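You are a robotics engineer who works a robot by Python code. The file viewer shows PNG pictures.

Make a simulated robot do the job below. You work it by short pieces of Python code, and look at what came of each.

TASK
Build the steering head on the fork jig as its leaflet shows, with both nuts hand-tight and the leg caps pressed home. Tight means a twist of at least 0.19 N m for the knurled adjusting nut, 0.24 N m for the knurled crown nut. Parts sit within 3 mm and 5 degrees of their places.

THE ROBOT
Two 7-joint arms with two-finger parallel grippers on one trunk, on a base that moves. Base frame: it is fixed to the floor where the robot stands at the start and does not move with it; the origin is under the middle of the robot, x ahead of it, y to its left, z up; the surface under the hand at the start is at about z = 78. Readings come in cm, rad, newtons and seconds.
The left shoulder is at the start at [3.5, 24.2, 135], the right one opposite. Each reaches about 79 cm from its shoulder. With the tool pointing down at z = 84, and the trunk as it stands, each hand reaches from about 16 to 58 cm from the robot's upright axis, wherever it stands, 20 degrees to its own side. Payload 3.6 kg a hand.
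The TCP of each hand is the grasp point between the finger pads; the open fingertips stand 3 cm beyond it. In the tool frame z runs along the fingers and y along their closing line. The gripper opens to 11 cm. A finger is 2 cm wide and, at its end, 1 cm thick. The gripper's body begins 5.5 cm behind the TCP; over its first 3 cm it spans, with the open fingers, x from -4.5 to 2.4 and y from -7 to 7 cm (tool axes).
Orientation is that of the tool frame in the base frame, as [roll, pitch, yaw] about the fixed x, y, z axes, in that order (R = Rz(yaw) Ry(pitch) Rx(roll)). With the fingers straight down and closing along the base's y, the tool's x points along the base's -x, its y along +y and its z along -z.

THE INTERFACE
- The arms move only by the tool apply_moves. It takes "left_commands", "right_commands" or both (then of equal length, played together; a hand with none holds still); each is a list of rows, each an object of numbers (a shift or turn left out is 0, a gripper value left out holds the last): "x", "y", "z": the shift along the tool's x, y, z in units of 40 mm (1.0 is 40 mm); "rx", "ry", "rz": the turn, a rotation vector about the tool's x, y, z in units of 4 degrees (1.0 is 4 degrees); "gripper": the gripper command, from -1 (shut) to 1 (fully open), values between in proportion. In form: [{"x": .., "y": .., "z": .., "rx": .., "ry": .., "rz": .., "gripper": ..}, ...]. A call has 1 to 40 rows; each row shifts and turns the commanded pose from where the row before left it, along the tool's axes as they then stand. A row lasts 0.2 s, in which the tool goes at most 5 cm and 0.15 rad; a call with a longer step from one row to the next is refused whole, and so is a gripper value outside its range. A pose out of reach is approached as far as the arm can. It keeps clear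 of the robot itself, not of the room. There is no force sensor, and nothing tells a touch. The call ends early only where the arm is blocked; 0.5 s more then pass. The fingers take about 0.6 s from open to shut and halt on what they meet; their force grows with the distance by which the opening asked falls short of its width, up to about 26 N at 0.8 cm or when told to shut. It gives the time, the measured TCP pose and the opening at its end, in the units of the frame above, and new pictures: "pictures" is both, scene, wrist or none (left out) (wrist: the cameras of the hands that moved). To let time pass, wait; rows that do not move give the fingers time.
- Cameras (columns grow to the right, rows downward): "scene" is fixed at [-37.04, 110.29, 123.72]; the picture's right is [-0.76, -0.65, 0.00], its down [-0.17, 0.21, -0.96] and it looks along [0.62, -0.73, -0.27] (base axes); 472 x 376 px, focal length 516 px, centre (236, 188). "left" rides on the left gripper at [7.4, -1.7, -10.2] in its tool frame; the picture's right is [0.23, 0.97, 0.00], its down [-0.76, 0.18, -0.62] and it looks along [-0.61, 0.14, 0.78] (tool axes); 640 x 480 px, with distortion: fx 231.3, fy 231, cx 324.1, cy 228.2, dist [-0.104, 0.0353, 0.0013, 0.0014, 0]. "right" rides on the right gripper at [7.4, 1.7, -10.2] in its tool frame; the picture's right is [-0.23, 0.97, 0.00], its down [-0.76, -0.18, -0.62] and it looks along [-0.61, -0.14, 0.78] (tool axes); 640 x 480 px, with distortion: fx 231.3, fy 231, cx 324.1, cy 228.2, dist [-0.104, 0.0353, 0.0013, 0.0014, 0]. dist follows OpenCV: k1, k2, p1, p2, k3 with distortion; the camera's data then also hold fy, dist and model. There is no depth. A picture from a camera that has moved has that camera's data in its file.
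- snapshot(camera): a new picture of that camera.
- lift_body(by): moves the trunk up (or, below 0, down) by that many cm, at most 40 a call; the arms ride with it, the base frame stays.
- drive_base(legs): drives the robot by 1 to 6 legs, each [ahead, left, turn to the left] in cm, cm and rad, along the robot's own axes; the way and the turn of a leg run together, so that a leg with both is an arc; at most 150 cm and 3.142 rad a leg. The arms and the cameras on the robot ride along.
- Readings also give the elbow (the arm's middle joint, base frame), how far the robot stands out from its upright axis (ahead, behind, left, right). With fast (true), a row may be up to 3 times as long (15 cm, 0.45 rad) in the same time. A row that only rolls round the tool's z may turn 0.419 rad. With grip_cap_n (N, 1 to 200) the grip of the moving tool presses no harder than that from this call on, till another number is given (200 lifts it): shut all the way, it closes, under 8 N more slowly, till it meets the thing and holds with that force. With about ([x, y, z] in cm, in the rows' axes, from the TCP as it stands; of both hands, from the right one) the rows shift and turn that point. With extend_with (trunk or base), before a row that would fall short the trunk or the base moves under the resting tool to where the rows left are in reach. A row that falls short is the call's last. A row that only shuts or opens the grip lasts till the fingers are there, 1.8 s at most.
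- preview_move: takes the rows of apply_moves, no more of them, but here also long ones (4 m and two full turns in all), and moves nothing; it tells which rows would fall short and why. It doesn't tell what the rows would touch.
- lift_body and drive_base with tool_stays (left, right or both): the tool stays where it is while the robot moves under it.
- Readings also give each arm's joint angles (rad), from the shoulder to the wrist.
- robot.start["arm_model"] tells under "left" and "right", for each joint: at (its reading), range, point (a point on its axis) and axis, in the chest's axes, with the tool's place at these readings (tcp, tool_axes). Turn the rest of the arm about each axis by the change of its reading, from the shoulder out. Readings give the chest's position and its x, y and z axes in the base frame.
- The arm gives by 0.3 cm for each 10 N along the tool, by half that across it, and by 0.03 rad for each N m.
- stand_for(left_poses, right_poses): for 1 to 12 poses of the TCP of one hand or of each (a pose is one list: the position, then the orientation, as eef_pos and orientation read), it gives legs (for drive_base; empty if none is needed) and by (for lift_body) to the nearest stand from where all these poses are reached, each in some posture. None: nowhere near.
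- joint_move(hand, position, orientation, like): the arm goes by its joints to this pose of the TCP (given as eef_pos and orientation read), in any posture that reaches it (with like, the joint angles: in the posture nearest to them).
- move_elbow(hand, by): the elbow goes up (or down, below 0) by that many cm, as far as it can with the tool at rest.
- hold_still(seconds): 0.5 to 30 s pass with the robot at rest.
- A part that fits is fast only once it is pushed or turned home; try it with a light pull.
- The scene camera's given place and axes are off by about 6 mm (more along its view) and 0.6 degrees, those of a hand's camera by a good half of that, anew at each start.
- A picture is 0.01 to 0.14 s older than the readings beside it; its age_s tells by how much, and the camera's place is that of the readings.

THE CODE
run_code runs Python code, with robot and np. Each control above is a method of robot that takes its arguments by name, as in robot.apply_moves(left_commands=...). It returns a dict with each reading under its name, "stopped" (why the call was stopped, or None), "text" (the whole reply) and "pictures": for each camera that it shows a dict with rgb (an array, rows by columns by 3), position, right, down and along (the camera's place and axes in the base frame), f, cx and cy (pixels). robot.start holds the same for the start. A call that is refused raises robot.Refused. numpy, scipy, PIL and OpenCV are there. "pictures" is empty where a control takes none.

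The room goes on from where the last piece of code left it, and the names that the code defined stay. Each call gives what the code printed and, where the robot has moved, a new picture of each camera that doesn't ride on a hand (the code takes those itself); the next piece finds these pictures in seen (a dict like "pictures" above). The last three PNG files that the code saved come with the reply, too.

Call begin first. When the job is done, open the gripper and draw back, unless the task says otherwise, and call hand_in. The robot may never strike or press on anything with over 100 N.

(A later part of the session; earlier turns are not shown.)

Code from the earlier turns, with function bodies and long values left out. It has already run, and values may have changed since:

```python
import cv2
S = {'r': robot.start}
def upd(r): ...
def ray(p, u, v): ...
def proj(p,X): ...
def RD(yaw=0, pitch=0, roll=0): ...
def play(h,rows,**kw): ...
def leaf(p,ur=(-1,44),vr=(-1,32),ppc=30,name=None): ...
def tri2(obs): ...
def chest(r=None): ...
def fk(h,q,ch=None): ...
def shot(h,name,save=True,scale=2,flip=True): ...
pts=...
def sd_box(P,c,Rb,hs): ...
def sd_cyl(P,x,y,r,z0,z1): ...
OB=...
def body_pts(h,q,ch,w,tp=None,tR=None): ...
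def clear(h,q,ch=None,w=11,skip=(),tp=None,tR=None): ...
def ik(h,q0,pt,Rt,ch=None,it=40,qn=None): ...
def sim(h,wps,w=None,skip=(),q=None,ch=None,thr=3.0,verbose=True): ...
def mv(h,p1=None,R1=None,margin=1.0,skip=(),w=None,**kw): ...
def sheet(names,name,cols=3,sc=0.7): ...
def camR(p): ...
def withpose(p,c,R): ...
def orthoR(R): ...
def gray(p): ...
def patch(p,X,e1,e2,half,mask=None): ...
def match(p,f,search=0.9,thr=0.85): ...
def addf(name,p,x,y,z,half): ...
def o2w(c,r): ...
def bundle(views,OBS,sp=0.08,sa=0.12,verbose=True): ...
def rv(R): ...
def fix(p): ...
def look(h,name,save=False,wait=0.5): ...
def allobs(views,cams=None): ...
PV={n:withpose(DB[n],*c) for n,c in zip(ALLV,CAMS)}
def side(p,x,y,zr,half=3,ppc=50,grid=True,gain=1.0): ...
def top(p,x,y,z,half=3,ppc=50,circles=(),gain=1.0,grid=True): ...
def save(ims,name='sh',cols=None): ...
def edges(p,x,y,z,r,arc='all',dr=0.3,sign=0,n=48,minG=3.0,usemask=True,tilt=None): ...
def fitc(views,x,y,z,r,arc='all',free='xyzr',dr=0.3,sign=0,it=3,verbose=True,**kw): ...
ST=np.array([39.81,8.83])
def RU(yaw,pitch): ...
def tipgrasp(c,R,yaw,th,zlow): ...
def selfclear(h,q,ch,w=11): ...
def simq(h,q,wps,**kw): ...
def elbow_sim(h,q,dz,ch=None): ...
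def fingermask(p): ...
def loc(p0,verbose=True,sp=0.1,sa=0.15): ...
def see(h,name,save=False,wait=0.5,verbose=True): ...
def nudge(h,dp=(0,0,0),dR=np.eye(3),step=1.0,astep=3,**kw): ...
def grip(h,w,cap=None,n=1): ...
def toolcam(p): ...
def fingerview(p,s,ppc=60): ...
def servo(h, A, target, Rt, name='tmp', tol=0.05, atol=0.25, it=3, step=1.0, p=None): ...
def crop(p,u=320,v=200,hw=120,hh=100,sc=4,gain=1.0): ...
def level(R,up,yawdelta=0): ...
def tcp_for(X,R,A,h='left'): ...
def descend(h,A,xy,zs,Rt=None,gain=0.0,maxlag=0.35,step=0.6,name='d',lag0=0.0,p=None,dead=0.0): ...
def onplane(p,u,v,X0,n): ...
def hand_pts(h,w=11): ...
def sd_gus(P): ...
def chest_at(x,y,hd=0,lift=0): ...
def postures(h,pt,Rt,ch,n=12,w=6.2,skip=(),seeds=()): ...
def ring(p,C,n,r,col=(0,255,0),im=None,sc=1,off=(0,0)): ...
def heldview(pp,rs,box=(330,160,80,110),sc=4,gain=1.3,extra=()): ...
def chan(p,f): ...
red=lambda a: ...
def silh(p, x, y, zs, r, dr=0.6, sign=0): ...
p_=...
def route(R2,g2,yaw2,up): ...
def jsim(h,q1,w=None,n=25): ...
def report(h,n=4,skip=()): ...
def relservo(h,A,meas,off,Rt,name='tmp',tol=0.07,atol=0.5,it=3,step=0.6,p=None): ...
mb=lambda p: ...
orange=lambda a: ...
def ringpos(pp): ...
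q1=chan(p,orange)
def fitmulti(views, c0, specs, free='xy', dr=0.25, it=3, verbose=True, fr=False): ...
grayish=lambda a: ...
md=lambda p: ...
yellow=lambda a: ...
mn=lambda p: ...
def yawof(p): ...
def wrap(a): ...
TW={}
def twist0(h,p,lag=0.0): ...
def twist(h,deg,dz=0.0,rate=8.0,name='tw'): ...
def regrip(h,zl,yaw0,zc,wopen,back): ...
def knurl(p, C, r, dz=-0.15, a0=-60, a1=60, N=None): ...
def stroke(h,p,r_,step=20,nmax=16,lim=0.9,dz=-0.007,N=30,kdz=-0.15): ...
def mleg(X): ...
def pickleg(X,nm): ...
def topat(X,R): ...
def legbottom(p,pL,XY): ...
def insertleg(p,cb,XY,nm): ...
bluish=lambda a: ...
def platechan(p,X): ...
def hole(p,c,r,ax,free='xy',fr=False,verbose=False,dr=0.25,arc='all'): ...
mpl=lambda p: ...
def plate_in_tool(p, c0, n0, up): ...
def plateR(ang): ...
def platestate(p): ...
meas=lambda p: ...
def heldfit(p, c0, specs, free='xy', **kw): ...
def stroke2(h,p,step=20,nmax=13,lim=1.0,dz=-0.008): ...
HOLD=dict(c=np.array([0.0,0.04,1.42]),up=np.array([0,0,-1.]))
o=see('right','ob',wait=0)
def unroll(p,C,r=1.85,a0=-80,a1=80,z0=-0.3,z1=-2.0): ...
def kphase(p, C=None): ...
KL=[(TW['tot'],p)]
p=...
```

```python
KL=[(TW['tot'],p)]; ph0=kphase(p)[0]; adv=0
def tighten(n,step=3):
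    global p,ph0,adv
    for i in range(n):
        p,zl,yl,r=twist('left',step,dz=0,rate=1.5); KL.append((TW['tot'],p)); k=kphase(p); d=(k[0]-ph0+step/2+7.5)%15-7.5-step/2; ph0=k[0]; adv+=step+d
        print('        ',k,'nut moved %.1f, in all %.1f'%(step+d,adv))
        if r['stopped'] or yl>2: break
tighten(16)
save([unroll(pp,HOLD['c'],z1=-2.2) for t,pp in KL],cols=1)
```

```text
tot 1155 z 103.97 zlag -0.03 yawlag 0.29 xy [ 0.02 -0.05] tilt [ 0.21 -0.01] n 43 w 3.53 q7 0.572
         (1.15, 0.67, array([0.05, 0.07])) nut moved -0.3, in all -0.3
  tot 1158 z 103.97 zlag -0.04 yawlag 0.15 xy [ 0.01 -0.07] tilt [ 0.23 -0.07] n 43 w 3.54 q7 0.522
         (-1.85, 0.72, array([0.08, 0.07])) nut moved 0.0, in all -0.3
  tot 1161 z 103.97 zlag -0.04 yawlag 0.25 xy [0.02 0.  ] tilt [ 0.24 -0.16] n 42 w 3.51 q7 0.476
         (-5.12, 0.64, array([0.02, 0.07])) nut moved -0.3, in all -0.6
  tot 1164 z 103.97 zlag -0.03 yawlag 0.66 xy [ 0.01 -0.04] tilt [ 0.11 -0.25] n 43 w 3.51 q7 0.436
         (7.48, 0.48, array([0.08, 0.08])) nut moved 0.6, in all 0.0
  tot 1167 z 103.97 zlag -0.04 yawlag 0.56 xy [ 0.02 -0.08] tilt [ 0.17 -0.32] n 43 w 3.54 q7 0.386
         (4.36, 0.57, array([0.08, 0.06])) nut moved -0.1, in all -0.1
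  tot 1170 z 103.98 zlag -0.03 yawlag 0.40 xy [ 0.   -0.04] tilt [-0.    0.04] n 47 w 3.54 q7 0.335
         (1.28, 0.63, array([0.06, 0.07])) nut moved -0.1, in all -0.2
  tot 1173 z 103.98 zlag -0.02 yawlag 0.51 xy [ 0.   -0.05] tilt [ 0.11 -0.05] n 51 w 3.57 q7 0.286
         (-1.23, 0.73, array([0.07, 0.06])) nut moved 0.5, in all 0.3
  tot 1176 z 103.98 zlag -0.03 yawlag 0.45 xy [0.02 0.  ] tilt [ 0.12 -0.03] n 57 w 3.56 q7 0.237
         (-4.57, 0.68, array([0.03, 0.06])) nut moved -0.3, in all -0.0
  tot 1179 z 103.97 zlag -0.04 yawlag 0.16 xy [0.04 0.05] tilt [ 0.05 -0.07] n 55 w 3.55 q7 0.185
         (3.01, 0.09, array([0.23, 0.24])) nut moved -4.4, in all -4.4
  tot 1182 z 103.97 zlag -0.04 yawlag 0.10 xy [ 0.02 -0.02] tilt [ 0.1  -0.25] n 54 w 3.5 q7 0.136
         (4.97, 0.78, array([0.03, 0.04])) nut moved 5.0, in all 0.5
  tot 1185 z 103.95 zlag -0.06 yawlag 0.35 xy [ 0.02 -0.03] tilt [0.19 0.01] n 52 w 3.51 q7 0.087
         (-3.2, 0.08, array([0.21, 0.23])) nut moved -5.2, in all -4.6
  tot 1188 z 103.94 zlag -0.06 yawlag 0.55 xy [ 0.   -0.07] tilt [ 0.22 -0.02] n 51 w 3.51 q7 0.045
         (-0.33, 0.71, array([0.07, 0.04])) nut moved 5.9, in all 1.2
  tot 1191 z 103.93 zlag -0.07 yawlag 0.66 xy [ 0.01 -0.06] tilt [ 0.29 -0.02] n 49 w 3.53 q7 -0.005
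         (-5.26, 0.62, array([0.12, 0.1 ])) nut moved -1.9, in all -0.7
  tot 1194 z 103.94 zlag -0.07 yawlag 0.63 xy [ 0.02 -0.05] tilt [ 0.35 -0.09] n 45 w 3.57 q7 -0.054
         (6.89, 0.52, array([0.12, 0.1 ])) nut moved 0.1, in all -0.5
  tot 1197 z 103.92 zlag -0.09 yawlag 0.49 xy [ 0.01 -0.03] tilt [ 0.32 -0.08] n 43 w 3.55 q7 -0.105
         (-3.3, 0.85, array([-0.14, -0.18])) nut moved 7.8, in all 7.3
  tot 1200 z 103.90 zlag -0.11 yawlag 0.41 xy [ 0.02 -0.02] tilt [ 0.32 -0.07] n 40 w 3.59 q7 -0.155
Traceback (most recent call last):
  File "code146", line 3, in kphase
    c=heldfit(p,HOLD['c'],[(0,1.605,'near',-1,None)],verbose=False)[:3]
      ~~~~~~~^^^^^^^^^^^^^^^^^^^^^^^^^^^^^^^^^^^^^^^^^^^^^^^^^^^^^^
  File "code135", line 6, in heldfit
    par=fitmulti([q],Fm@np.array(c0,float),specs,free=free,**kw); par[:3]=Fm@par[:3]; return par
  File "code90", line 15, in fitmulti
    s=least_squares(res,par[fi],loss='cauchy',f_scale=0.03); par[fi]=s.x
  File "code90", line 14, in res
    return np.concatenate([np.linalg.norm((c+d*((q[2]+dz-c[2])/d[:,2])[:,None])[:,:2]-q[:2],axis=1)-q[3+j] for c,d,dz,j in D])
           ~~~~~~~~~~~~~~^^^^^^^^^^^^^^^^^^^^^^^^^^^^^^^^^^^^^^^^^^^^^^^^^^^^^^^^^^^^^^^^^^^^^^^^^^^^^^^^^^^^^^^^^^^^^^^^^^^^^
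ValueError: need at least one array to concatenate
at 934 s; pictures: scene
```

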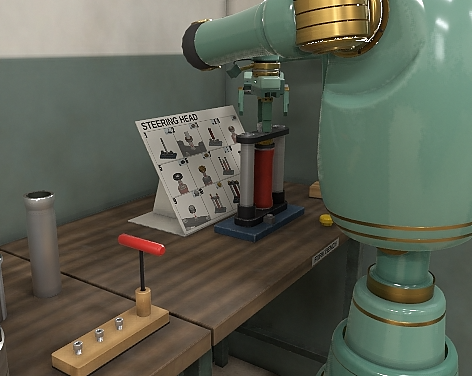

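```python
def springback(h,wopen=5.4):
    ya=np.mean([yawof(see(h,'sb',verbose=False,wait=0)) for i in range(3)])
    upd(robot.apply_moves(**{h+'_commands':[{'gripper':wopen/5.5-1},{}]}))
    pb=[see(h,'sb2',verbose=False,wait=0.5 if i==0 else 0) for i in range(3)]; yb=np.mean([yawof(x) for x in pb])
    d=wrap(ya-yb); print('spring-back %.2f deg = %.2f N m'%(d,np.radians(d)/0.03),'baseline lag %.2f'%wrap(yb-TW['yaw']),'n',pb[0]['nf'],'shift',(pb[0]['TP']-PV['sb']['TP']).round(2)); return pb[-1]
p=springback('left')
save([unroll(pp,HOLD['c'],z1=-2.2) for t,pp in KL],cols=1)
save([crop(p,330,180,110,110,4,1.5)],'sh2')
```

```text
spring-back 0.52 deg = 0.30 N m baseline lag -0.11 n 40 shift [ 0.06 -0.02 -0.04]
at 936 s; pictures: scene, sh.png, sh2.png
```

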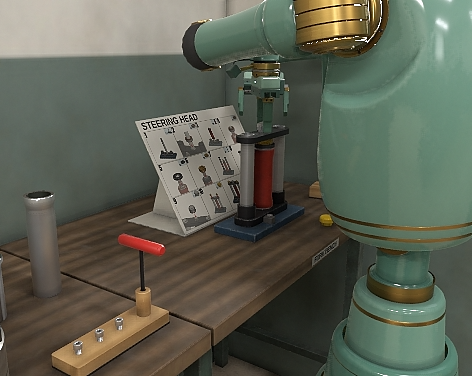

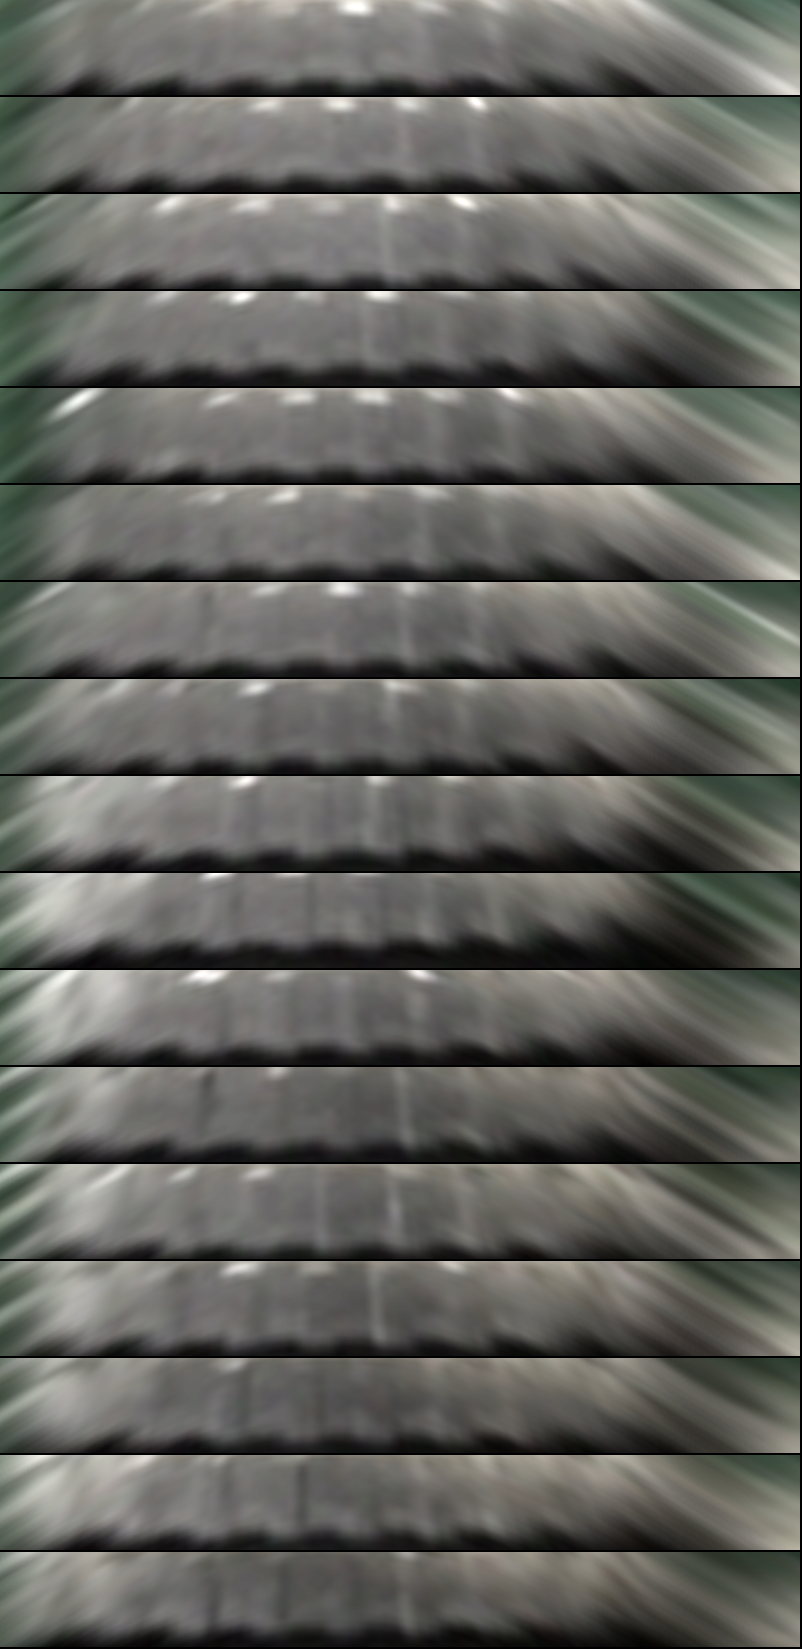

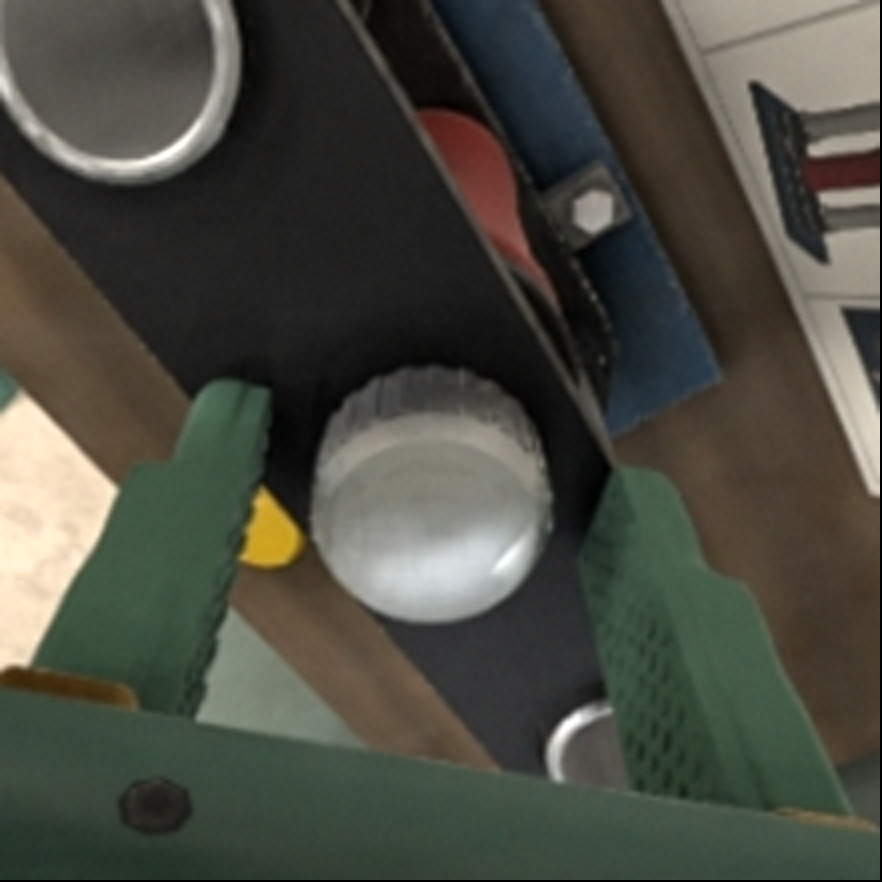

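```python
n=7; r=upd(robot.apply_moves(left_commands=[dict(rz=-80/n/4)]*n))
p=servo('left',HOLD['c'],[*ST,103.85],RD(-50,0),name='rg',it=3,tol=0.05,atol=0.35,step=0.3)
y_open=yawof(see('left','rg',verbose=False)); pre=PV['rg']
grip('left',0,n=2); p=see('left','rg',verbose=False); twist0('left',p); print('yaw change on closing',wrap(yawof(p)-y_open)); TW['yaw']=y_open
KL=[(TW['tot'],p)]; ph0=kphase(p)[0]; adv=0
try: tighten(11)
except Exception as e: print('fit failed',e)
p=springback('left')
save([unroll(pp,HOLD['c'],z1=-2.2) for t,pp in KL],cols=1)
```

```text
servo 0 n 28 err [-0.06  0.05 -0.08] ang [ 0.08 -0.3  -0.1 ]
  servo 1 n 28 err [-0.02 -0.01 -0.  ] ang [ 0.08 -0.32 -0.04]
left width 3.51 at [ 39.65   8.83 105.19]
yaw change on closing 0.09164686201319228
  tot 1203 z 103.81 zlag -0.01 yawlag 0.90 xy [0.01 0.05] tilt [ 0.07 -0.24] n 28 w 3.51 q7 1.1
         (7.26, 0.63, array([-0.14,  0.1 ])) nut moved 2.7, in all 2.7
  tot 1206 z 103.81 zlag -0.02 yawlag 0.48 xy [ 0.04 -0.  ] tilt [-0.17 -0.07] n 29 w 3.51 q7 1.047
         (4.68, 0.57, array([-0.09,  0.1 ])) nut moved 0.4, in all 3.1
  tot 1209 z 103.81 zlag -0.01 yawlag 0.49 xy [ 0.03 -0.01] tilt [-0.12 -0.12] n 29 w 3.55 q7 0.998
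         (1.32, 0.67, array([-0.1,  0.1])) nut moved -0.4, in all 2.8
  tot 1212 z 103.83 zlag -0.00 yawlag 0.36 xy [ 0.04 -0.02] tilt [ 0.   -0.11] n 33 w 3.55 q7 0.946
         (-2.11, 0.64, array([-0.09,  0.09])) nut moved -0.4, in all 2.3
  tot 1215 z 103.81 zlag -0.02 yawlag 0.19 xy [ 0.04 -0.06] tilt [ 0.04 -0.15] n 36 w 3.55 q7 0.894
         (-5.24, 0.6, array([-0.05,  0.09])) nut moved -0.1, in all 2.2
  tot 1218 z 103.84 zlag 0.01 yawlag 0.07 xy [ 0.02 -0.01] tilt [ 0.18 -0.11] n 37 w 3.52 q7 0.843
         (6.83, 0.55, array([-0.08,  0.08])) nut moved 0.1, in all 2.3
  tot 1221 z 103.86 zlag 0.03 yawlag -0.01 xy [ 0.02 -0.  ] tilt [ 0.16 -0.2 ] n 40 w 3.51 q7 0.796
         (3.99, 0.61, array([-0.08,  0.08])) nut moved 0.2, in all 2.4
  tot 1224 z 103.87 zlag 0.04 yawlag 0.53 xy [0.02 0.01] tilt [-0.06 -0.01] n 37 w 3.51 q7 0.757
         (0.83, 0.6, array([-0.07,  0.09])) nut moved -0.2, in all 2.3
  tot 1227 z 103.88 zlag 0.06 yawlag 0.54 xy [0.02 0.02] tilt [-0.   -0.07] n 38 w 3.51 q7 0.71
         (-1.22, 0.59, array([-0.08,  0.09])) nut moved 1.0, in all 3.2
  tot 1230 z 103.89 zlag 0.07 yawlag 0.21 xy [ 0.01 -0.  ] tilt [-0.07 -0.17] n 39 w 3.53 q7 0.656
         (-4.56, 0.68, array([-0.05,  0.09])) nut moved -0.3, in all 2.9
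  tot 1233 z 103.92 zlag 0.10 yawlag 0.31 xy [0.01 0.  ] tilt [-0.1  -0.33] n 42 w 3.56 q7 0.613
         (6.93, 0.59, array([-0.04,  0.09])) nut moved -0.5, in all 2.4
spring-back 0.52 deg = 0.30 N m baseline lag -0.21 n 38 shift [-0.01 -0.   -0.01]
at 957 s; pictures: scene, sh.png
```

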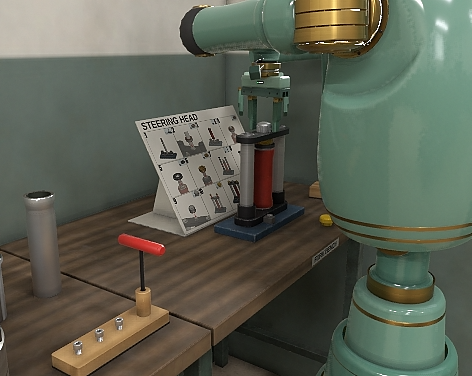

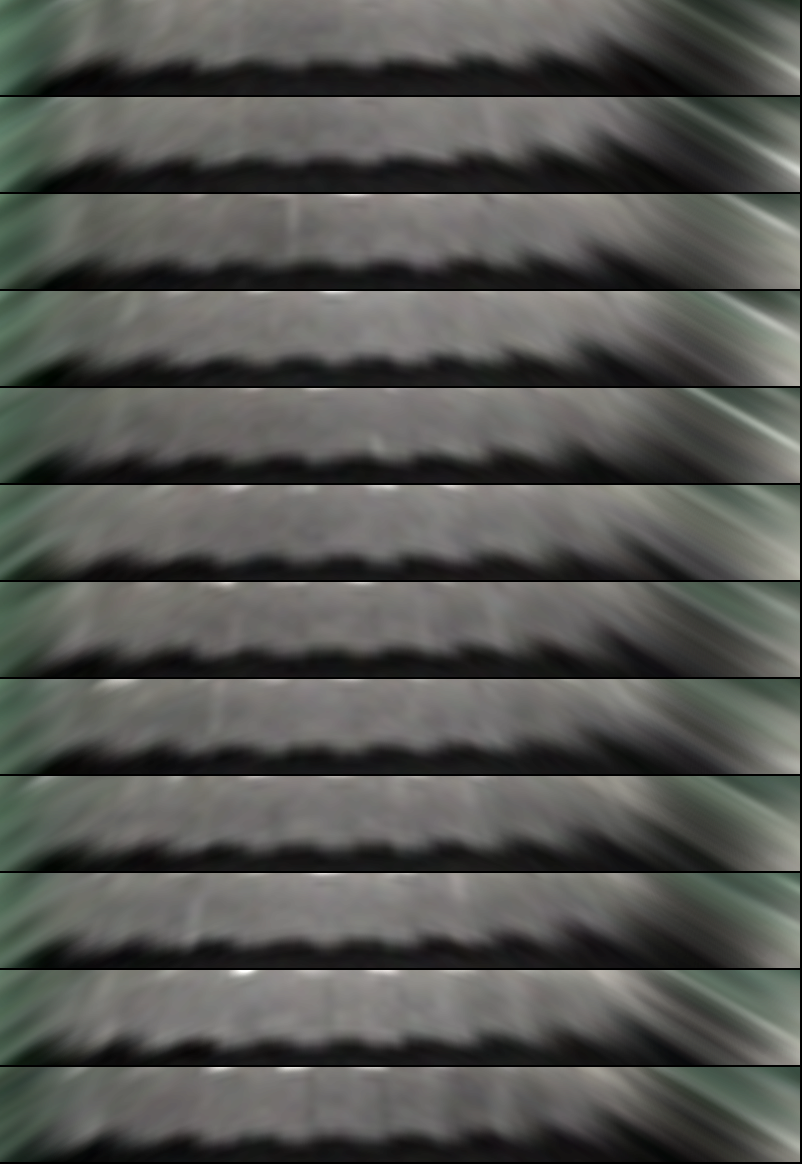

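```python
nudge('left',(0,0,7),step=1.5)
OB['cnut']=lambda P:sd_cyl(P,ST[0],ST[1],1.9,101.9,104.3)
mv('left',(40,14,113),RD(-30,0),step=2.5); p=see('left','top1')
o=see('right','ob',wait=0)
mv('left',(36,42,113),RD(0,0),step=3)
print([k for k in PV])
for nm in ['t1','lg0','t3','cn6']:
    pp=PV[nm]; print(nm,pp['position'].round(1),proj(pp,[65.7,-20.7,80]).round(0),proj(pp,[26.34,-1.03,80]).round(0))
save([top(PV[nm],65.7,-20.7,80.05,half=5,ppc=45,circles=(1.9,)) for nm in ['t1','lg0','t3','cn6']]+[side(o,*ST,(97,107),half=5,ppc=45,gain=1.4)],cols=3)
```

```text
left at [ 39.84  13.92 112.92] err [-0.16 -0.08 -0.08] aerr [-0.29  0.03  0.34] elb [33.28, 42.2, 134.26] w 5.42
  loc n 26 d [ 0.01 -0.02  0.04  0.    0.04  0.03] tool [ 40.036  14.061 113.032] read-true [-0.2  -0.09 -0.15] [-0.03 -0.07 -0.1 ]
  loc n 25 d [-0.02 -0.09 -0.05  0.21 -0.1  -0.15] tool [ 50.247  -4.536 106.352] read-true [0.   0.03 0.12] [-0.2   0.21  0.16]
left at [ 35.93  41.99 113.06] err [-0.07 -0.01  0.06] aerr [-0.03  0.06  0.21] elb [21.69, 67.53, 134.54] w 5.42
['pl', 'a1', 'a2', 'a3', 'a4', 's1', 'f1', 'cl0', 'cl1', 'cl2', 'cl3', 'cl4', 'cl5', 'cl6', 'cl7', 'cl8', 'cl9', 'cl10', 'cl11', 'cs0', 'cs1', 'cs2', 'cs3', 'cs4', 'cs5', 'cs6', 'pr', 's2', 'cr0', 'cr1', 'cr2', 'cr3', 'cr4', 'cr5', 'cr6', 'cr7', 'g1', 'tmp', 'g2', 'g3', 'g4', 'i1', 'i2', 'd', 'r1', 'r2', 'r3', 'bh1', 't116', 't114', 't106', 't102', 't1', 't2', 't3', 't4', 't5', 't6', 'ob1', 't7', 't8', 'ob2', 'ob3', 't9', 't10', 'ob4', 'b2a', 'b2b', 'b2c', 'b2d', 'b2e', 'b2f', 'b2g', 'i3', 'i4', 'ob5', 'dc0', 'dc1', 'dc2', 'dc3', 'dc4', 'dc5', 'dc6', 'dc7', 'ob6', 'dc8', 'ob7', 'dc9', 'ob8', 'ob9', 'n0', 'n1', 'n2', 'n3', 'n4', 'ob10', 'n5', 'ob11', 'n6', 'ob12', 'tw', 'ob13', 'rg', 'ob14', 'ob15', 'ob16', 'ob17', 'sb', 'ob18', 'lg0',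 'lg1', 'laa', 'lab', 'lac', 'la1', 'ob19', 'la2', 'ob20', 'la3', 'la4', 'lba', 'lbb', 'lbc', 'lb1', 'ob21', 'lb2', 'ob22', 'lb3', 'lb4', 'lb5', 'pt0', 'pt1', 'pt2', 'pt3', 'pt4', 'ob23', 'pt5', 'pt6', 'ob24', 'pt7', 'cn0', 'cn1', 'cn2', 'cn3', 'cn4', 'cn5', 'cn6', 'ob', 'cn7', 'cn8', 'sb2', 'top1']
t1 [ 56.7 -13.3 112. ] [396.  90.] [-470. -457.]
lg0 [ 36.5  -8.2 120. ] [502. 100.] [223. -43.]
t3 [ 56.6 -15.5 103.7] [421.  72.] [-20312. -14847.]
cn6 [ 34.7   3.7 120.9] [ 97. 107.] [345. -37.]
at 963 s; pictures: scene, sh.png
```

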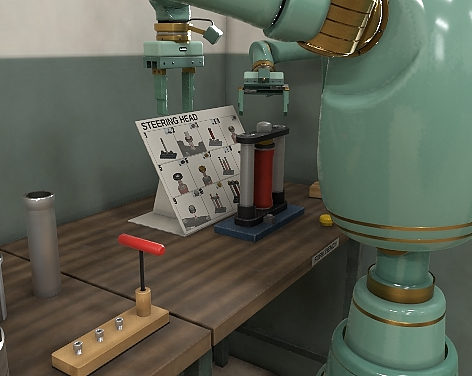

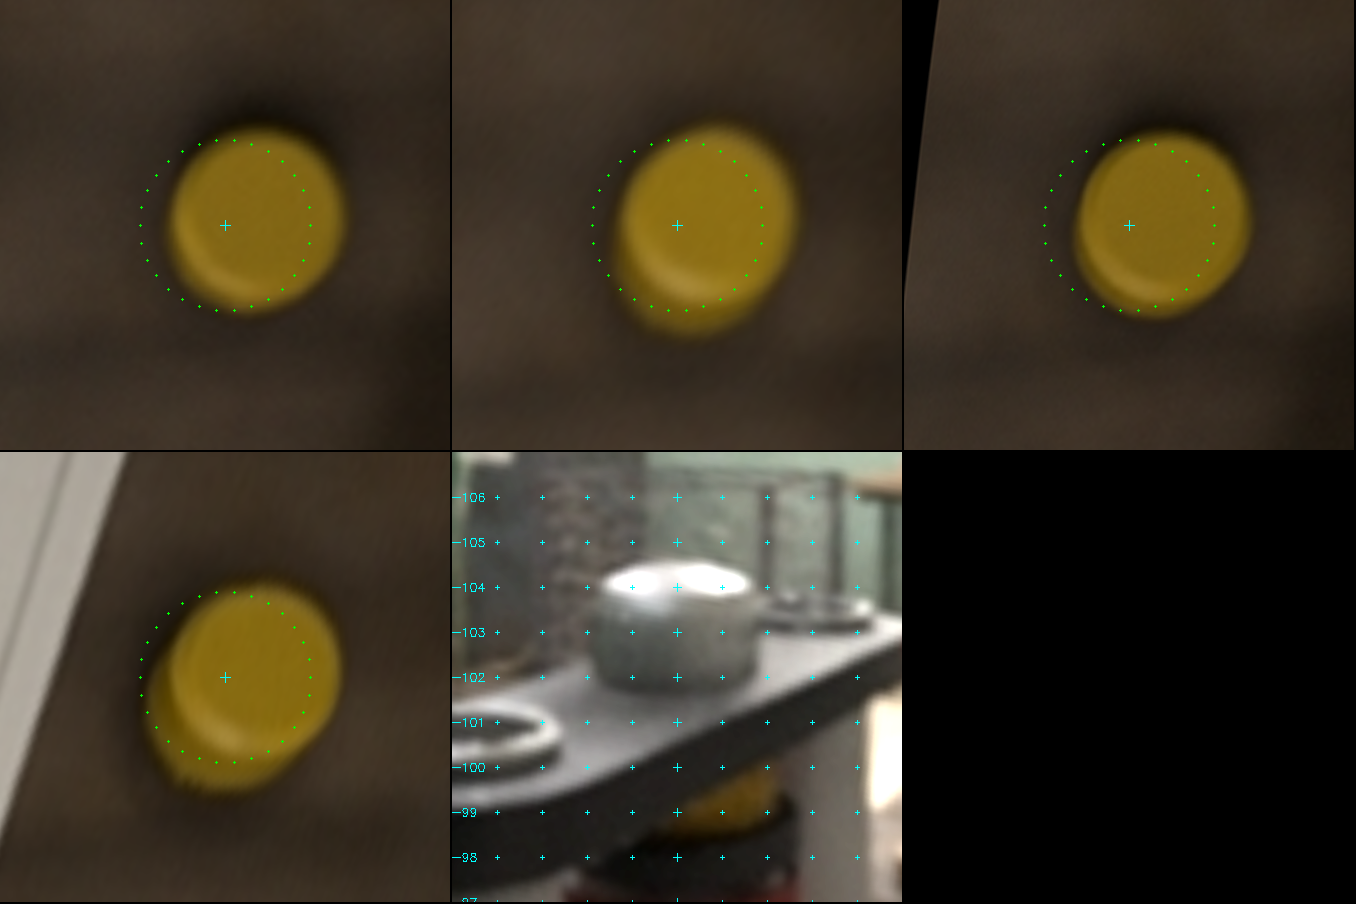

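```python
CB=fitmulti([PV[n] for n in ['t1','lg0','t3','cn6']],(65.95,-21.5,80.05),[(0,1.85,'far',-1,yellow)],free='xyz',fr=True)
OB['capB']=lambda P:sd_cyl(P,CB[0],CB[1],1.9,78,80.1)
print({k:v for k,v in S['r'].items() if k not in('text','pictures')})
print(PV['t3']['q'],PV['t3']['TP'])
```

```text
[ 65.97  -21.513  79.911   1.848] n 96 mad 0.029
{'stopped': None, 'time_s': 963.0, 'left_eef_pos': [35.93, 41.99, 113.06], 'left_orientation': [-3.141, -0.001, -3.138], 'left_gripper_width': 5.42, 'left_joint angles': [2.037, 0.956, -1.862, 2.152, 2.325, -1.778, 1.712], 'left_elbow': [21.69, 67.53, 134.54], 'right_eef_pos': [50.25, -4.49, 106.47], 'right_orientation': [-3.141, 0.785, -0.907], 'right_gripper_width': 10.98, 'right_joint angles': [1.517, 0.571, -1.573, 0.82, -1.656, 2.196, 0.405], 'right_elbow': [29.62, -19.28, 123.88], "left joints allow a turn about the tool's z of": [5.411, -1.571], 'trunk travel left (down, up)': [-39.0, 37.4], 'robot x, y, heading': [-2.15, 18.9, -0.001], 'stands out': [66.9, 29.4, 54.8, 44.4], 'chest position': [0.63, 19.42, 127.58], 'chest axes': [[0.9968, -0.0027, -0.0799], [0.0027, 1.0, 0.0], [0.0799, -0.0003, 0.9968]]}
[1.604, 0.834, -1.963, 0.895, -1.859, 1.412, -2.021] [ 56.073 -24.632  94.01 ]
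at 963 s; pictures: none, as the robot has not moved
```

```python
s=shot('scene','sc',True)
ch=np.array(S['r']['chest position']); print(ch)
for z in (70,75,80,85,90,95,100): print(z,proj(s,[-2.15+0.76*15,18.9+0.65*15,z]).round(0),proj(s,[-2.15,18.9,z]).round(0))
res=[]
qs=np.array(PV['t3']['q'])
RG=np.array(robot.start['arm_model']['right']['range'])
import itertools
for (bx,by,hd,lf) in [(0,26,0,-10),(0,22,0,-10),(-2,22,20,-10),(-2,26,20,-10),(-2,22,35,-10),(-2,26,35,-10),(-2,19,20,-10)]:
    chx=chest_at(bx,by,hd,lf); best=[]
    for yaw,pt in itertools.product((-83,-60,-40,-20,7),(0,8,15)):
        R=RD(yaw,pt); P=np.r_[CB[:2],79.4]-R@[0,0,2.3]
        q=qs.copy(); q[6]=-2.02-np.radians(yaw+83)*0.9
        for k in range(4): q,e=ik('right',q,P,R,chx)
        c=clear('right',q,chx,6,('capB','table'),P,R); k=min(c,key=c.get)
        best.append((round(float(c[k]-3*e),1),yaw,pt,k,round(e,2),q.round(2)))
    best.sort(key=lambda b:-b[0]); print(bx,by,hd,lf)
    for b in best[:3]: print('   ',b)
```

```text
[  0.63  19.42 127.58]
70 [323. 322.] [398. 322.]
75 [324. 300.] [400. 299.]
80 [326. 276.] [403. 276.]
85 [327. 252.] [405. 252.]
90 [328. 228.] [407. 228.]
95 [329. 203.] [410. 203.]
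100 [331. 177.] [412. 177.]
0 26 0 -10
    (-10.3, -20, 15, ('leaflet', 'cam'), np.float64(3.99), array([ 1.35,  0.57, -2.07,  0.53, -1.46,  0.76, -2.98]))
    (-12.5, -40, 15, ('leaflet', 'cam'), np.float64(3.51), array([ 1.14,  0.39, -0.74,  0.23, -2.7 ,  1.05, -2.9 ]))
    (-16.7, -60, 15, ('leaflet', 'cam'), np.float64(5.43), array([ 1.46,  0.51, -2.37,  0.64, -1.47,  0.77, -2.06]))
0 22 0 -10
    (-7.4, -20, 15, ('leaflet', 'cam'), np.float64(3.04), array([ 1.45,  0.44, -2.53,  0.55, -0.96,  0.67, -2.98]))
    (-10.9, -60, 15, ('leaflet', 'cam'), np.float64(3.49), array([ 1.12,  0.35, -0.8 ,  0.34, -2.84,  1.2 , -2.43]))
    (-10.9, -40, 15, ('leaflet', 'cam'), np.float64(2.96), array([ 1.11,  0.43, -0.95,  0.44, -2.62,  1.14, -2.73]))
-2 22 20 -10
    (-0.4, -60, 15, ('leaflet', 'cam'), np.float64(0.02), array([ 1.18,  0.77, -1.82,  0.33, -1.65,  1.06, -2.4 ]))
    (-0.5, -20, 15, ('leaflet', 'cam'), np.float64(0.71), array([ 1.22,  0.99, -1.86,  0.71, -1.57,  0.81, -2.89]))
    (-2.0, -40, 15, ('leaflet', 'cam'), np.float64(0.0), array([ 1.19,  0.9 , -1.8 ,  0.56, -1.65,  0.94, -2.63]))
-2 26 20 -10
    (-3.0, -40, 15, ('leaflet', 'cam'), np.float64(0.34), array([ 1.11,  0.8 , -1.65,  0.21, -1.56,  0.99, -2.96]))
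    (-3.3, -60, 15, ('leaflet', 'cam'), np.float64(0.97), array([ 1.16,  0.79, -1.83,  0.26, -1.54,  1.02, -2.5 ]))
    (-7.2, -83, 8, ('leaflet', 'fore'), np.float64(2.94), array([ 0.96,  0.79, -0.59,  0.33, -2.66,  1.32, -2.26]))
-2 22 35 -10
    (1.7, -20, 15, ('leaflet', 'cam'), np.float64(0.0), array([ 1.08,  1.36, -1.95,  0.89, -1.23,  0.63, -2.96]))
    (1.4, -83, 8, ('leaflet', 'fore'), np.float64(0.01), array([ 1.02,  1.12, -1.87,  0.42, -1.27,  1.11, -2.18]))
    (0.2, -83, 0, ('leaflet', 'cam'), np.float64(0.83), array([ 0.96,  1.09, -1.84,  0.26, -1.06,  1.21, -2.42]))
-2 26 35 -10
    (-0.4, -60, 15, ('leaflet', 'cam'), np.float64(0.01), array([ 1.02,  1.23, -1.93,  0.59, -1.27,  0.85, -2.4 ]))
    (-1.9, -83, 15, ('leaflet', 'fore'), np.float64(0.14), array([ 0.94,  1.03, -1.88,  0.19, -1.24,  1.11, -2.25]))
    (-2.0, -60, 8, ('leaflet', 'cam'), np.float64(0.48), array([ 0.91,  1.09, -1.86,  0.23, -1.03,  1.09, -2.79]))
-2 19 20 -10
    (1.7, -20, 15, ('leaflet', 'cam'), np.float64(0.0), array([ 1.21,  0.97, -1.79,  0.74, -1.66,  0.87, -2.85]))
    (-0.4, -60, 15, ('leaflet', 'cam'), np.float64(0.0), array([ 1.24,  0.82, -1.87,  0.55, -1.75,  1.05, -2.2 ]))
    (-1.6, -40, 8, ('leaflet', 'cam'), np.float64(0.04), array([ 1.17,  0.7 , -1.75,  0.19, -1.53,  1.16, -2.95]))
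at 963 s; pictures: sc.png
```

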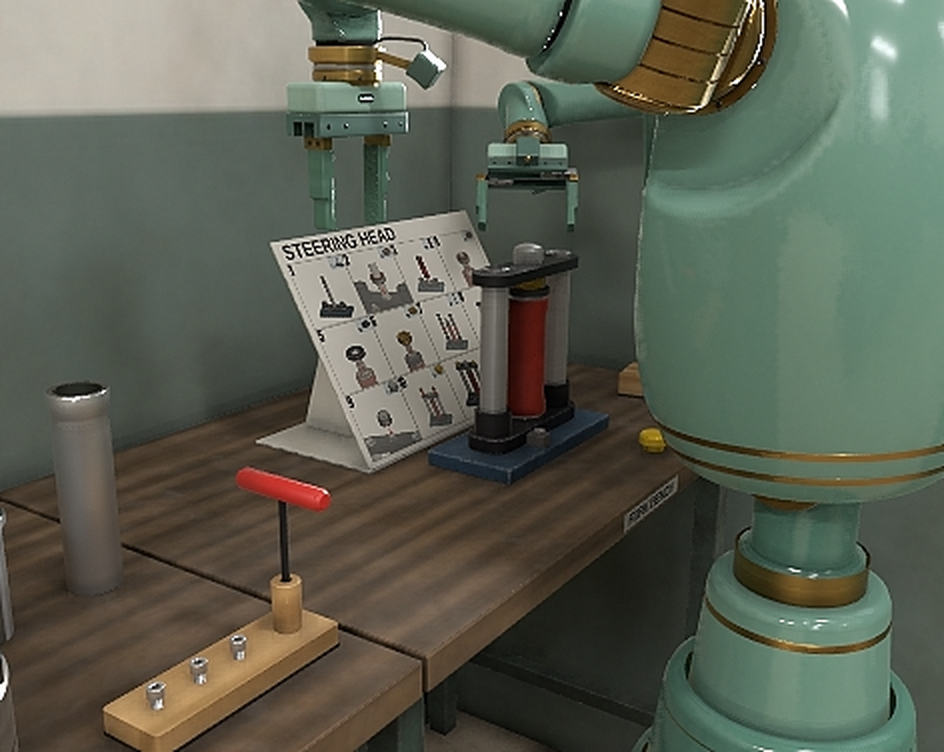

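```python
for (bx,by,hd,lf) in [(0,22,0,-10),(3,22,0,-10),(0,19,0,-13),(-2,19,20,-10),(0,22,15,-10),(-2,22,30,-10)]:
    chx=chest_at(bx,by,hd,lf); best=[]
    for yaw,pt in itertools.product((-190,-173,-160,-145),(0,-10,-20,-30)):
        R=RD(yaw,pt); P=np.r_[CB[:2],79.4]-R@[0,0,2.3]
        q=qs.copy(); q[6]=-2.02-np.radians(yaw+83)*0.9
        for k in range(4): q,e=ik('right',q,P,R,chx)
        c=clear('right',q,chx,5.6,('capB','table'),P,R); k=min(c,key=c.get)
        arm=min(v for kk,v in c.items() if kk[1] in('elbow','upper','fore'))
        if e<0.1 and q[3]>0.45: best.append((round(float(c[k]),1),yaw,pt,k,'arm %.1f'%arm,q.round(2),fk('right',q,chx)[2][3].round(0)))
    best.sort(key=lambda b:-b[0]); print(bx,by,hd,lf)
    for b in best[:4]: print('   ',b)
# how well is the wall known near the cap?
pp=PV['t3']; im=cv2.resize(pp['rgb'],None,fx=2,fy=2,interpolation=cv2.INTER_CUBIC); im=np.clip(im*1.4,0,255).astype(np.uint8)
for x in np.arange(50,84,2.):
    u=proj(pp,[x,-34.2+0.1157*(x-25),78])*2; cv2.circle(im,(int(u[0]),int(u[1])),2,(0,255,0),-1)
save([im])
```

```text
0 22 0 -10
    (1.6, -190, -30, ('leaflet', 'body'), 'arm 6.5', array([ 1.2 ,  0.55, -1.67,  0.53, -1.77,  0.62,  0.09]), array([ 30., -16., 112.]))
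3 22 0 -10
    (2.2, -173, -30, ('rwall', 'body'), 'arm 3.2', array([ 1.16,  0.73, -1.61,  0.76, -1.63,  0.6 , -0.31]), array([ 30., -21., 112.]))
    (2.0, -190, -20, ('leaflet', 'body'), 'arm 5.5', array([ 1.24,  0.58, -1.72,  0.58, -1.74,  0.84, -0.01]), array([ 33., -17., 113.]))
    (1.6, -190, -30, ('leaflet', 'body'), 'arm 5.0', array([ 1.23,  0.72, -1.77,  0.86, -2.  ,  0.59,  0.44]), array([ 31., -21., 114.]))
    (0.0, -160, -30, ('rwall', 'body'), 'arm 1.2', array([ 1.12,  0.67, -1.48,  0.57, -1.39,  0.74, -0.92]), array([ 31., -19., 111.]))
0 19 0 -13
    (2.2, -173, -20, ('rwall', 'body'), 'arm 3.5', array([ 1.3 ,  0.52, -1.66,  0.48, -1.64,  0.94, -0.47]), array([ 33., -18., 111.]))
    (2.2, -173, -30, ('rwall', 'body'), 'arm 2.6', array([ 1.26,  0.7 , -1.65,  0.8 , -1.73,  0.66, -0.18]), array([ 30., -23., 111.]))
    (2.0, -190, -20, ('leaflet', 'body'), 'arm 5.3', array([ 1.33,  0.53, -1.74,  0.58, -1.79,  0.91,  0.04]), array([ 33., -19., 112.]))
    (1.6, -190, -30, ('leaflet', 'body'), 'arm 3.8', array([ 1.32,  0.68, -1.79,  0.89, -2.05,  0.69,  0.48]), array([ 30., -22., 112.]))
-2 19 20 -10
    (2.2, -173, -20, ('rwall', 'body'), 'arm 3.2', array([ 1.12,  1.05, -1.67,  0.81, -1.49,  0.72, -0.29]), array([ 35., -21., 115.]))
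    (2.2, -173, -30, ('rwall', 'body'), 'arm 2.3', array([ 1.06,  1.14, -1.68,  0.98, -1.52,  0.42, -0.07]), array([ 33., -23., 116.]))
    (2.0, -190, -20, ('leaflet', 'body'), 'arm 4.5', array([ 1.18,  1.05, -1.77,  0.88, -1.7 ,  0.71,  0.25]), array([ 35., -21., 116.]))
    (1.9, -190, -10, ('rwall', 'cam'), 'arm 4.6', array([ 1.18,  0.87, -1.72,  0.5 , -1.53,  1.02, -0.17]), array([ 37., -16., 114.]))
0 22 15 -10
    (2.2, -173, -20, ('rwall', 'body'), 'arm 3.4', array([ 1.13,  0.97, -1.65,  0.73, -1.48,  0.76, -0.4 ]), array([ 34., -19., 114.]))
    (2.2, -173, -30, ('rwall', 'body'), 'arm 3.1', array([ 1.06,  1.08, -1.63,  0.92, -1.47,  0.47, -0.23]), array([ 32., -21., 115.]))
    (2.0, -190, -20, ('leaflet', 'body'), 'arm 5.3', array([ 1.18,  0.98, -1.74,  0.82, -1.69,  0.74,  0.14]), array([ 35., -19., 115.]))
    (1.6, -190, -30, ('leaflet', 'body'), 'arm 4.6', array([ 1.17,  1.07, -1.8 ,  1.02, -1.99,  0.49,  0.61]), array([ 33., -21., 116.]))
-2 22 30 -10
    (2.2, -173, -10, ('rwall', 'body'), 'arm 3.8', array([ 1.02,  1.16, -1.73,  0.56, -1.18,  0.94, -0.65]), array([ 39., -14., 115.]))
    (2.2, -173, -20, ('rwall', 'body'), 'arm 3.5', array([ 0.98,  1.3 , -1.75,  0.85, -1.06,  0.59, -0.51]), array([ 37., -17., 117.]))
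    (2.2, -173, -30, ('rwall', 'body'), 'arm 3.3', array([ 0.85,  1.37, -1.67,  1.  , -0.83,  0.28, -0.56]), array([ 35., -19., 118.]))
    (2.0, -190, -20, ('leaflet', 'body'), 'arm 5.4', array([ 1.07,  1.31, -1.84,  0.94, -1.38,  0.55,  0.12]), array([ 37., -17., 118.]))
at 963 s; pictures: sh.png
```

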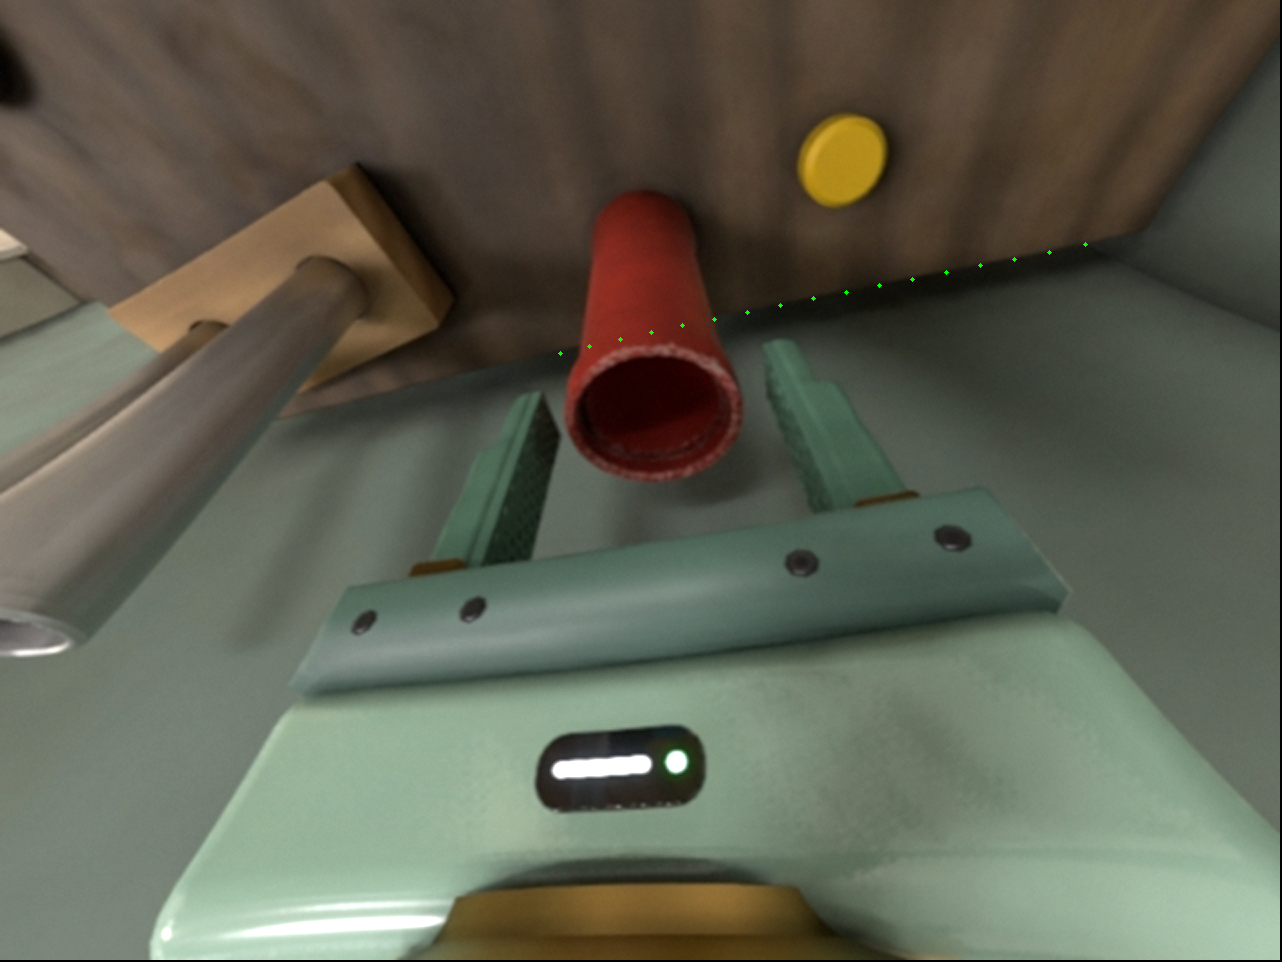

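```python
q_=toolcam(PV['t3'])
for u,v in ((293,686),(1071,593),(155,940),(350,588),(985,488)):
    d=ray(q_,np.array([u/2]),np.array([v/2]))[0]; c=q_['position']; print((c+d*(2.4-c[0])/d[0]).round(2))
q1,e,b=sim('right',[((52,-6,112),RD(-225,20)),((51,-6,117),RD(-200,0))],thr=6)
chx=chest_at(0,22,15,-10); p_,R_,pts,_=fk('right',q1,chx); print(p_,pts[3])
for yaw in (-176,-180,-184):
    R=RD(yaw,-20); PG=np.r_[CB[:2],79.4]-R@[0,0,2.3]
    q=q1.copy()
    for wp in [((60,-8,116),RD(yaw,-10)),((64,-20.5,112),R),(PG+[0,0,15],R),(PG,R)]:
        q,e,b=sim('right',[wp],q=q,ch=chx,w=5.6,thr=6,skip=('capB','table'))
    print()
```

```text
Traceback (most recent call last):
  File "code154", line 3, in <module>
    d=ray(q_,np.array([u/2]),np.array([v/2]))[0]; c=q_['position']; print((c+d*(2.4-c[0])/d[0]).round(2))
                                                                                          ~^^^
IndexError: invalid index to scalar variable.
at 963 s; pictures: none, as the robot has not moved
```

```python
q_=toolcam(PV['t3'])
for u,v in ((293,686),(1071,593),(155,940),(350,588),(985,488)):
    d=np.ravel(ray(q_,np.array([u/2]),np.array([v/2]))); c=q_['position']; print((c+d*(2.4-c[0])/d[0]).round(2))
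q1,e,b=sim('right',[((52,-6,112),RD(-225,20)),((51,-6,117),RD(-200,0))],thr=6)
chx=chest_at(0,22,15,-10); p_,R_,pts,_=fk('right',q1,chx); print(p_,pts[3])
for yaw in (-176,-180,-184):
    R=RD(yaw,-20); PG=np.r_[CB[:2],79.4]-R@[0,0,2.3]
    q=q1.copy()
    for wp in [((60,-8,116),RD(yaw,-10)),((64,-20.5,112),R),(PG+[0,0,15],R),(PG,R)]:
        q,e,b=sim('right',[wp],q=q,ch=chx,w=5.6,thr=6,skip=('capB','table'))
    print()
```

```text
[ 2.4  -5.15 -7.76]
[ 2.4   5.4  -7.79]
[  2.4   -4.84 -10.24]
[ 2.4  -5.12 -5.98]
[ 2.4  5.4 -6. ]
sim right ikerr 0.02 q [ 1.9   0.7  -1.7   1.42 -2.05  2.01  0.4 ] elb [ 27.5 -22.7 133.6] {('rwall', 'elbow'): 4.4}
[ 58.516  11.514 113.641] [ 40.433 -10.68  130.572]
sim right ikerr 0.00 q [ 2.05  1.17 -1.77  1.55 -2.14  1.92 -0.06] elb [ 32.2 -22.9 129.8] {('rwall', 'elbow'): 3.6}
sim right ikerr 0.00 q [ 1.93  1.32 -1.75  1.33 -2.06  1.57 -0.26] elb [ 29.1 -25.8 127.1] {('rwall', 'elbow'): 1.1, ('rwall', 'fore'): 1.2, ('rwall', 'body'): 3.5, ('rwall', 'cam'): 4.6, ('rwall', 'wrist'): 4.6, ('rwall', 'finger'): 4.7, ('rwall', 'upper'): 5.3, ('leaflet', 'finger'): 6.0}
sim right ikerr 0.00 q [ 1.56  1.24 -1.79  1.18 -1.82  1.07 -0.15] elb [ 31.1 -24.4 122.9] {('rwall', 'elbow'): 1.0, ('rwall', 'fore'): 1.1, ('rwall', 'body'): 2.3, ('rwall', 'cam'): 3.4, ('rwall', 'wrist'): 3.4, ('rwall', 'finger'): 3.5, ('leaflet', 'body'): 4.3, ('leaflet', 'finger'): 5.1, ('rwall', 'upper'): 5.3}
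sim right ikerr 0.00 q [ 1.16  0.98 -1.71  0.76 -1.48  0.74 -0.3 ] elb [ 34.4 -18.9 114.8] {('rwall', 'fore'): 1.9, ('rwall', 'body'): 2.3, ('rwall', 'elbow'): 2.6, ('rwall', 'cam'): 3.4, ('rwall', 'wrist'): 3.4, ('rwall', 'finger'): 3.5, ('leaflet', 'body'): 3.9, ('leaflet', 'finger'): 5.3, ('leaflet', 'wrist'): 5.8}

sim right ikerr 0.00 q [ 2.05  1.16 -1.77  1.55 -2.16  1.93  0.01] elb [ 32.3 -22.9 129.9] {('rwall', 'elbow'): 3.6}
sim right ikerr 0.00 q [ 1.93  1.32 -1.75  1.35 -2.09  1.58 -0.18] elb [ 29.2 -25.8 127.1] {('rwall', 'elbow'): 1.1, ('rwall', 'fore'): 1.4, ('rwall', 'body'): 3.5, ('rwall', 'cam'): 4.3, ('rwall', 'finger'): 4.7, ('rwall', 'wrist'): 5.1, ('rwall', 'upper'): 5.3, ('leaflet', 'finger'): 5.9}
sim right ikerr 0.00 q [ 1.56  1.24 -1.79  1.2  -1.86  1.08 -0.04] elb [ 31.1 -24.3 122.9] {('rwall', 'elbow'): 1.1, ('rwall', 'fore'): 1.3, ('rwall', 'body'): 2.4, ('rwall', 'cam'): 3.2, ('rwall', 'finger'): 3.6, ('rwall', 'wrist'): 3.9, ('leaflet', 'body'): 4.2, ('leaflet', 'finger'): 5.0, ('rwall', 'upper'): 5.3}
sim right ikerr 0.00 q [ 1.17  0.98 -1.72  0.78 -1.54  0.73 -0.17] elb [ 34.4 -19.  115. ] {('rwall', 'fore'): 2.0, ('rwall', 'body'): 2.4, ('rwall', 'elbow'): 2.6, ('rwall', 'cam'): 3.2, ('leaflet', 'body'): 3.3, ('rwall', 'finger'): 3.6, ('rwall', 'wrist'): 3.9, ('leaflet', 'finger'): 5.1, ('leaflet', 'wrist'): 5.4}

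sim right ikerr 0.00 q [ 2.05  1.16 -1.77  1.56 -2.17  1.94  0.08] elb [ 32.4 -22.8 129.9] {('rwall', 'elbow'): 3.7}
sim right ikerr 0.00 q [ 1.93  1.32 -1.75  1.36 -2.12  1.59 -0.09] elb [ 29.3 -25.7 127.1] {('rwall', 'elbow'): 1.1, ('rwall', 'fore'): 1.6, ('rwall', 'body'): 3.6, ('rwall', 'cam'): 4.1, ('rwall', 'finger'): 4.7, ('rwall', 'upper'): 5.4, ('rwall', 'wrist'): 5.5, ('leaflet', 'finger'): 5.9}
sim right ikerr 0.00 q [ 1.56  1.24 -1.79  1.21 -1.91  1.09  0.06] elb [ 31.2 -24.3 122.9] {('rwall', 'elbow'): 1.1, ('rwall', 'fore'): 1.5, ('rwall', 'body'): 2.5, ('rwall', 'cam'): 3.0, ('rwall', 'finger'): 3.6, ('leaflet', 'body'): 4.0, ('rwall', 'wrist'): 4.4, ('leaflet', 'finger'): 4.9, ('rwall', 'upper'): 5.4}
sim right ikerr 0.00 q [ 1.17  0.98 -1.73  0.8  -1.6   0.73 -0.04] elb [ 34.4 -19.  115.1] {('rwall', 'fore'): 2.2, ('rwall', 'body'): 2.5, ('rwall', 'elbow'): 2.7, ('leaflet', 'body'): 2.8, ('rwall', 'cam'): 3.0, ('rwall', 'finger'): 3.6, ('rwall', 'wrist'): 4.4, ('leaflet', 'finger'): 4.9, ('leaflet', 'wrist'): 5.0}
at 963 s; pictures: none, as the robot has not moved
```

```python
R=RD(-180,-20); PG=np.r_[CB[:2],79.4]-R@[0,0,2.3]
for stand in [(0,24,15,-10),(1,25,20,-10),(0,25,25,-10),(0,26,30,-10),(2,27,25,-10),(0,27,35,-10)]:
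    chx=chest_at(*stand)
    for path in ([((66,-6,115),R),((67,-20,113),R),((66,-21.2,100),R),(PG,R)],):
        q=q1.copy(); p_,R_,pts,_=fk('right',q1,chx)
        q,e,b=sim('right',path,q=q,ch=chx,w=5.6,skip=('capB','table'),verbose=False)
        print(stand,p_.round(0),'e %.2f'%e,q.round(2),{k:round(float(v),1) for k,v in sorted(b.items(),key=lambda kv:kv[1])[:5]})
```

```text
(0, 24, 15, -10) [ 59.  14. 114.] e 0.00 [ 1.11  0.97 -1.62  0.68 -1.51  0.77 -0.31] {('rwall', 'body'): 2.4, ('rwall', 'cam'): 3.2, ('rwall', 'fore'): 3.2, ('leaflet', 'body'): 3.3, ('rwall', 'finger'): 3.6}
(1, 25, 20, -10) [ 60.  20. 114.] e 0.00 [ 1.16  1.15 -1.85  0.85 -1.29  0.62 -0.27] {('rwall', 'body'): 2.4, ('rwall', 'cam'): 3.2, ('rwall', 'fore'): 3.2, ('leaflet', 'body'): 3.3, ('rwall', 'finger'): 3.6}
(0, 25, 25, -10) [ 59.  25. 114.] e 0.00 [ 1.2   1.23 -2.04  0.85 -1.02  0.55 -0.37] {('rwall', 'body'): 2.4, ('rwall', 'cam'): 3.2, ('leaflet', 'body'): 3.3, ('rwall', 'finger'): 3.6, ('rwall', 'fore'): 3.8}
(0, 26, 30, -10) [ 59.  31. 114.] e 0.01 [ 1.29  1.31 -2.34  0.85 -0.55  0.48 -0.64] {('rwall', 'body'): 2.4, ('rwall', 'cam'): 3.2, ('leaflet', 'body'): 3.3, ('rwall', 'finger'): 3.6, ('rwall', 'wrist'): 3.9}
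(2, 27, 25, -10) [ 61.  27. 114.] e 0.00 [ 1.27  1.28 -2.2   0.9  -0.84  0.49 -0.47] {('rwall', 'body'): 2.4, ('rwall', 'cam'): 3.2, ('leaflet', 'body'): 3.3, ('rwall', 'finger'): 3.6, ('rwall', 'wrist'): 3.9}
(0, 27, 35, -10) [ 59.  37. 114.] e 1.96 [ 2.88  2.25 -2.51  1.01 -2.42  1.17 -0.58] {('rwall', 'body'): 2.4, ('rwall', 'cam'): 3.2, ('leaflet', 'body'): 3.3, ('rwall', 'finger'): 3.6, ('rwall', 'wrist'): 3.9}
at 963 s; pictures: none, as the robot has not moved
```

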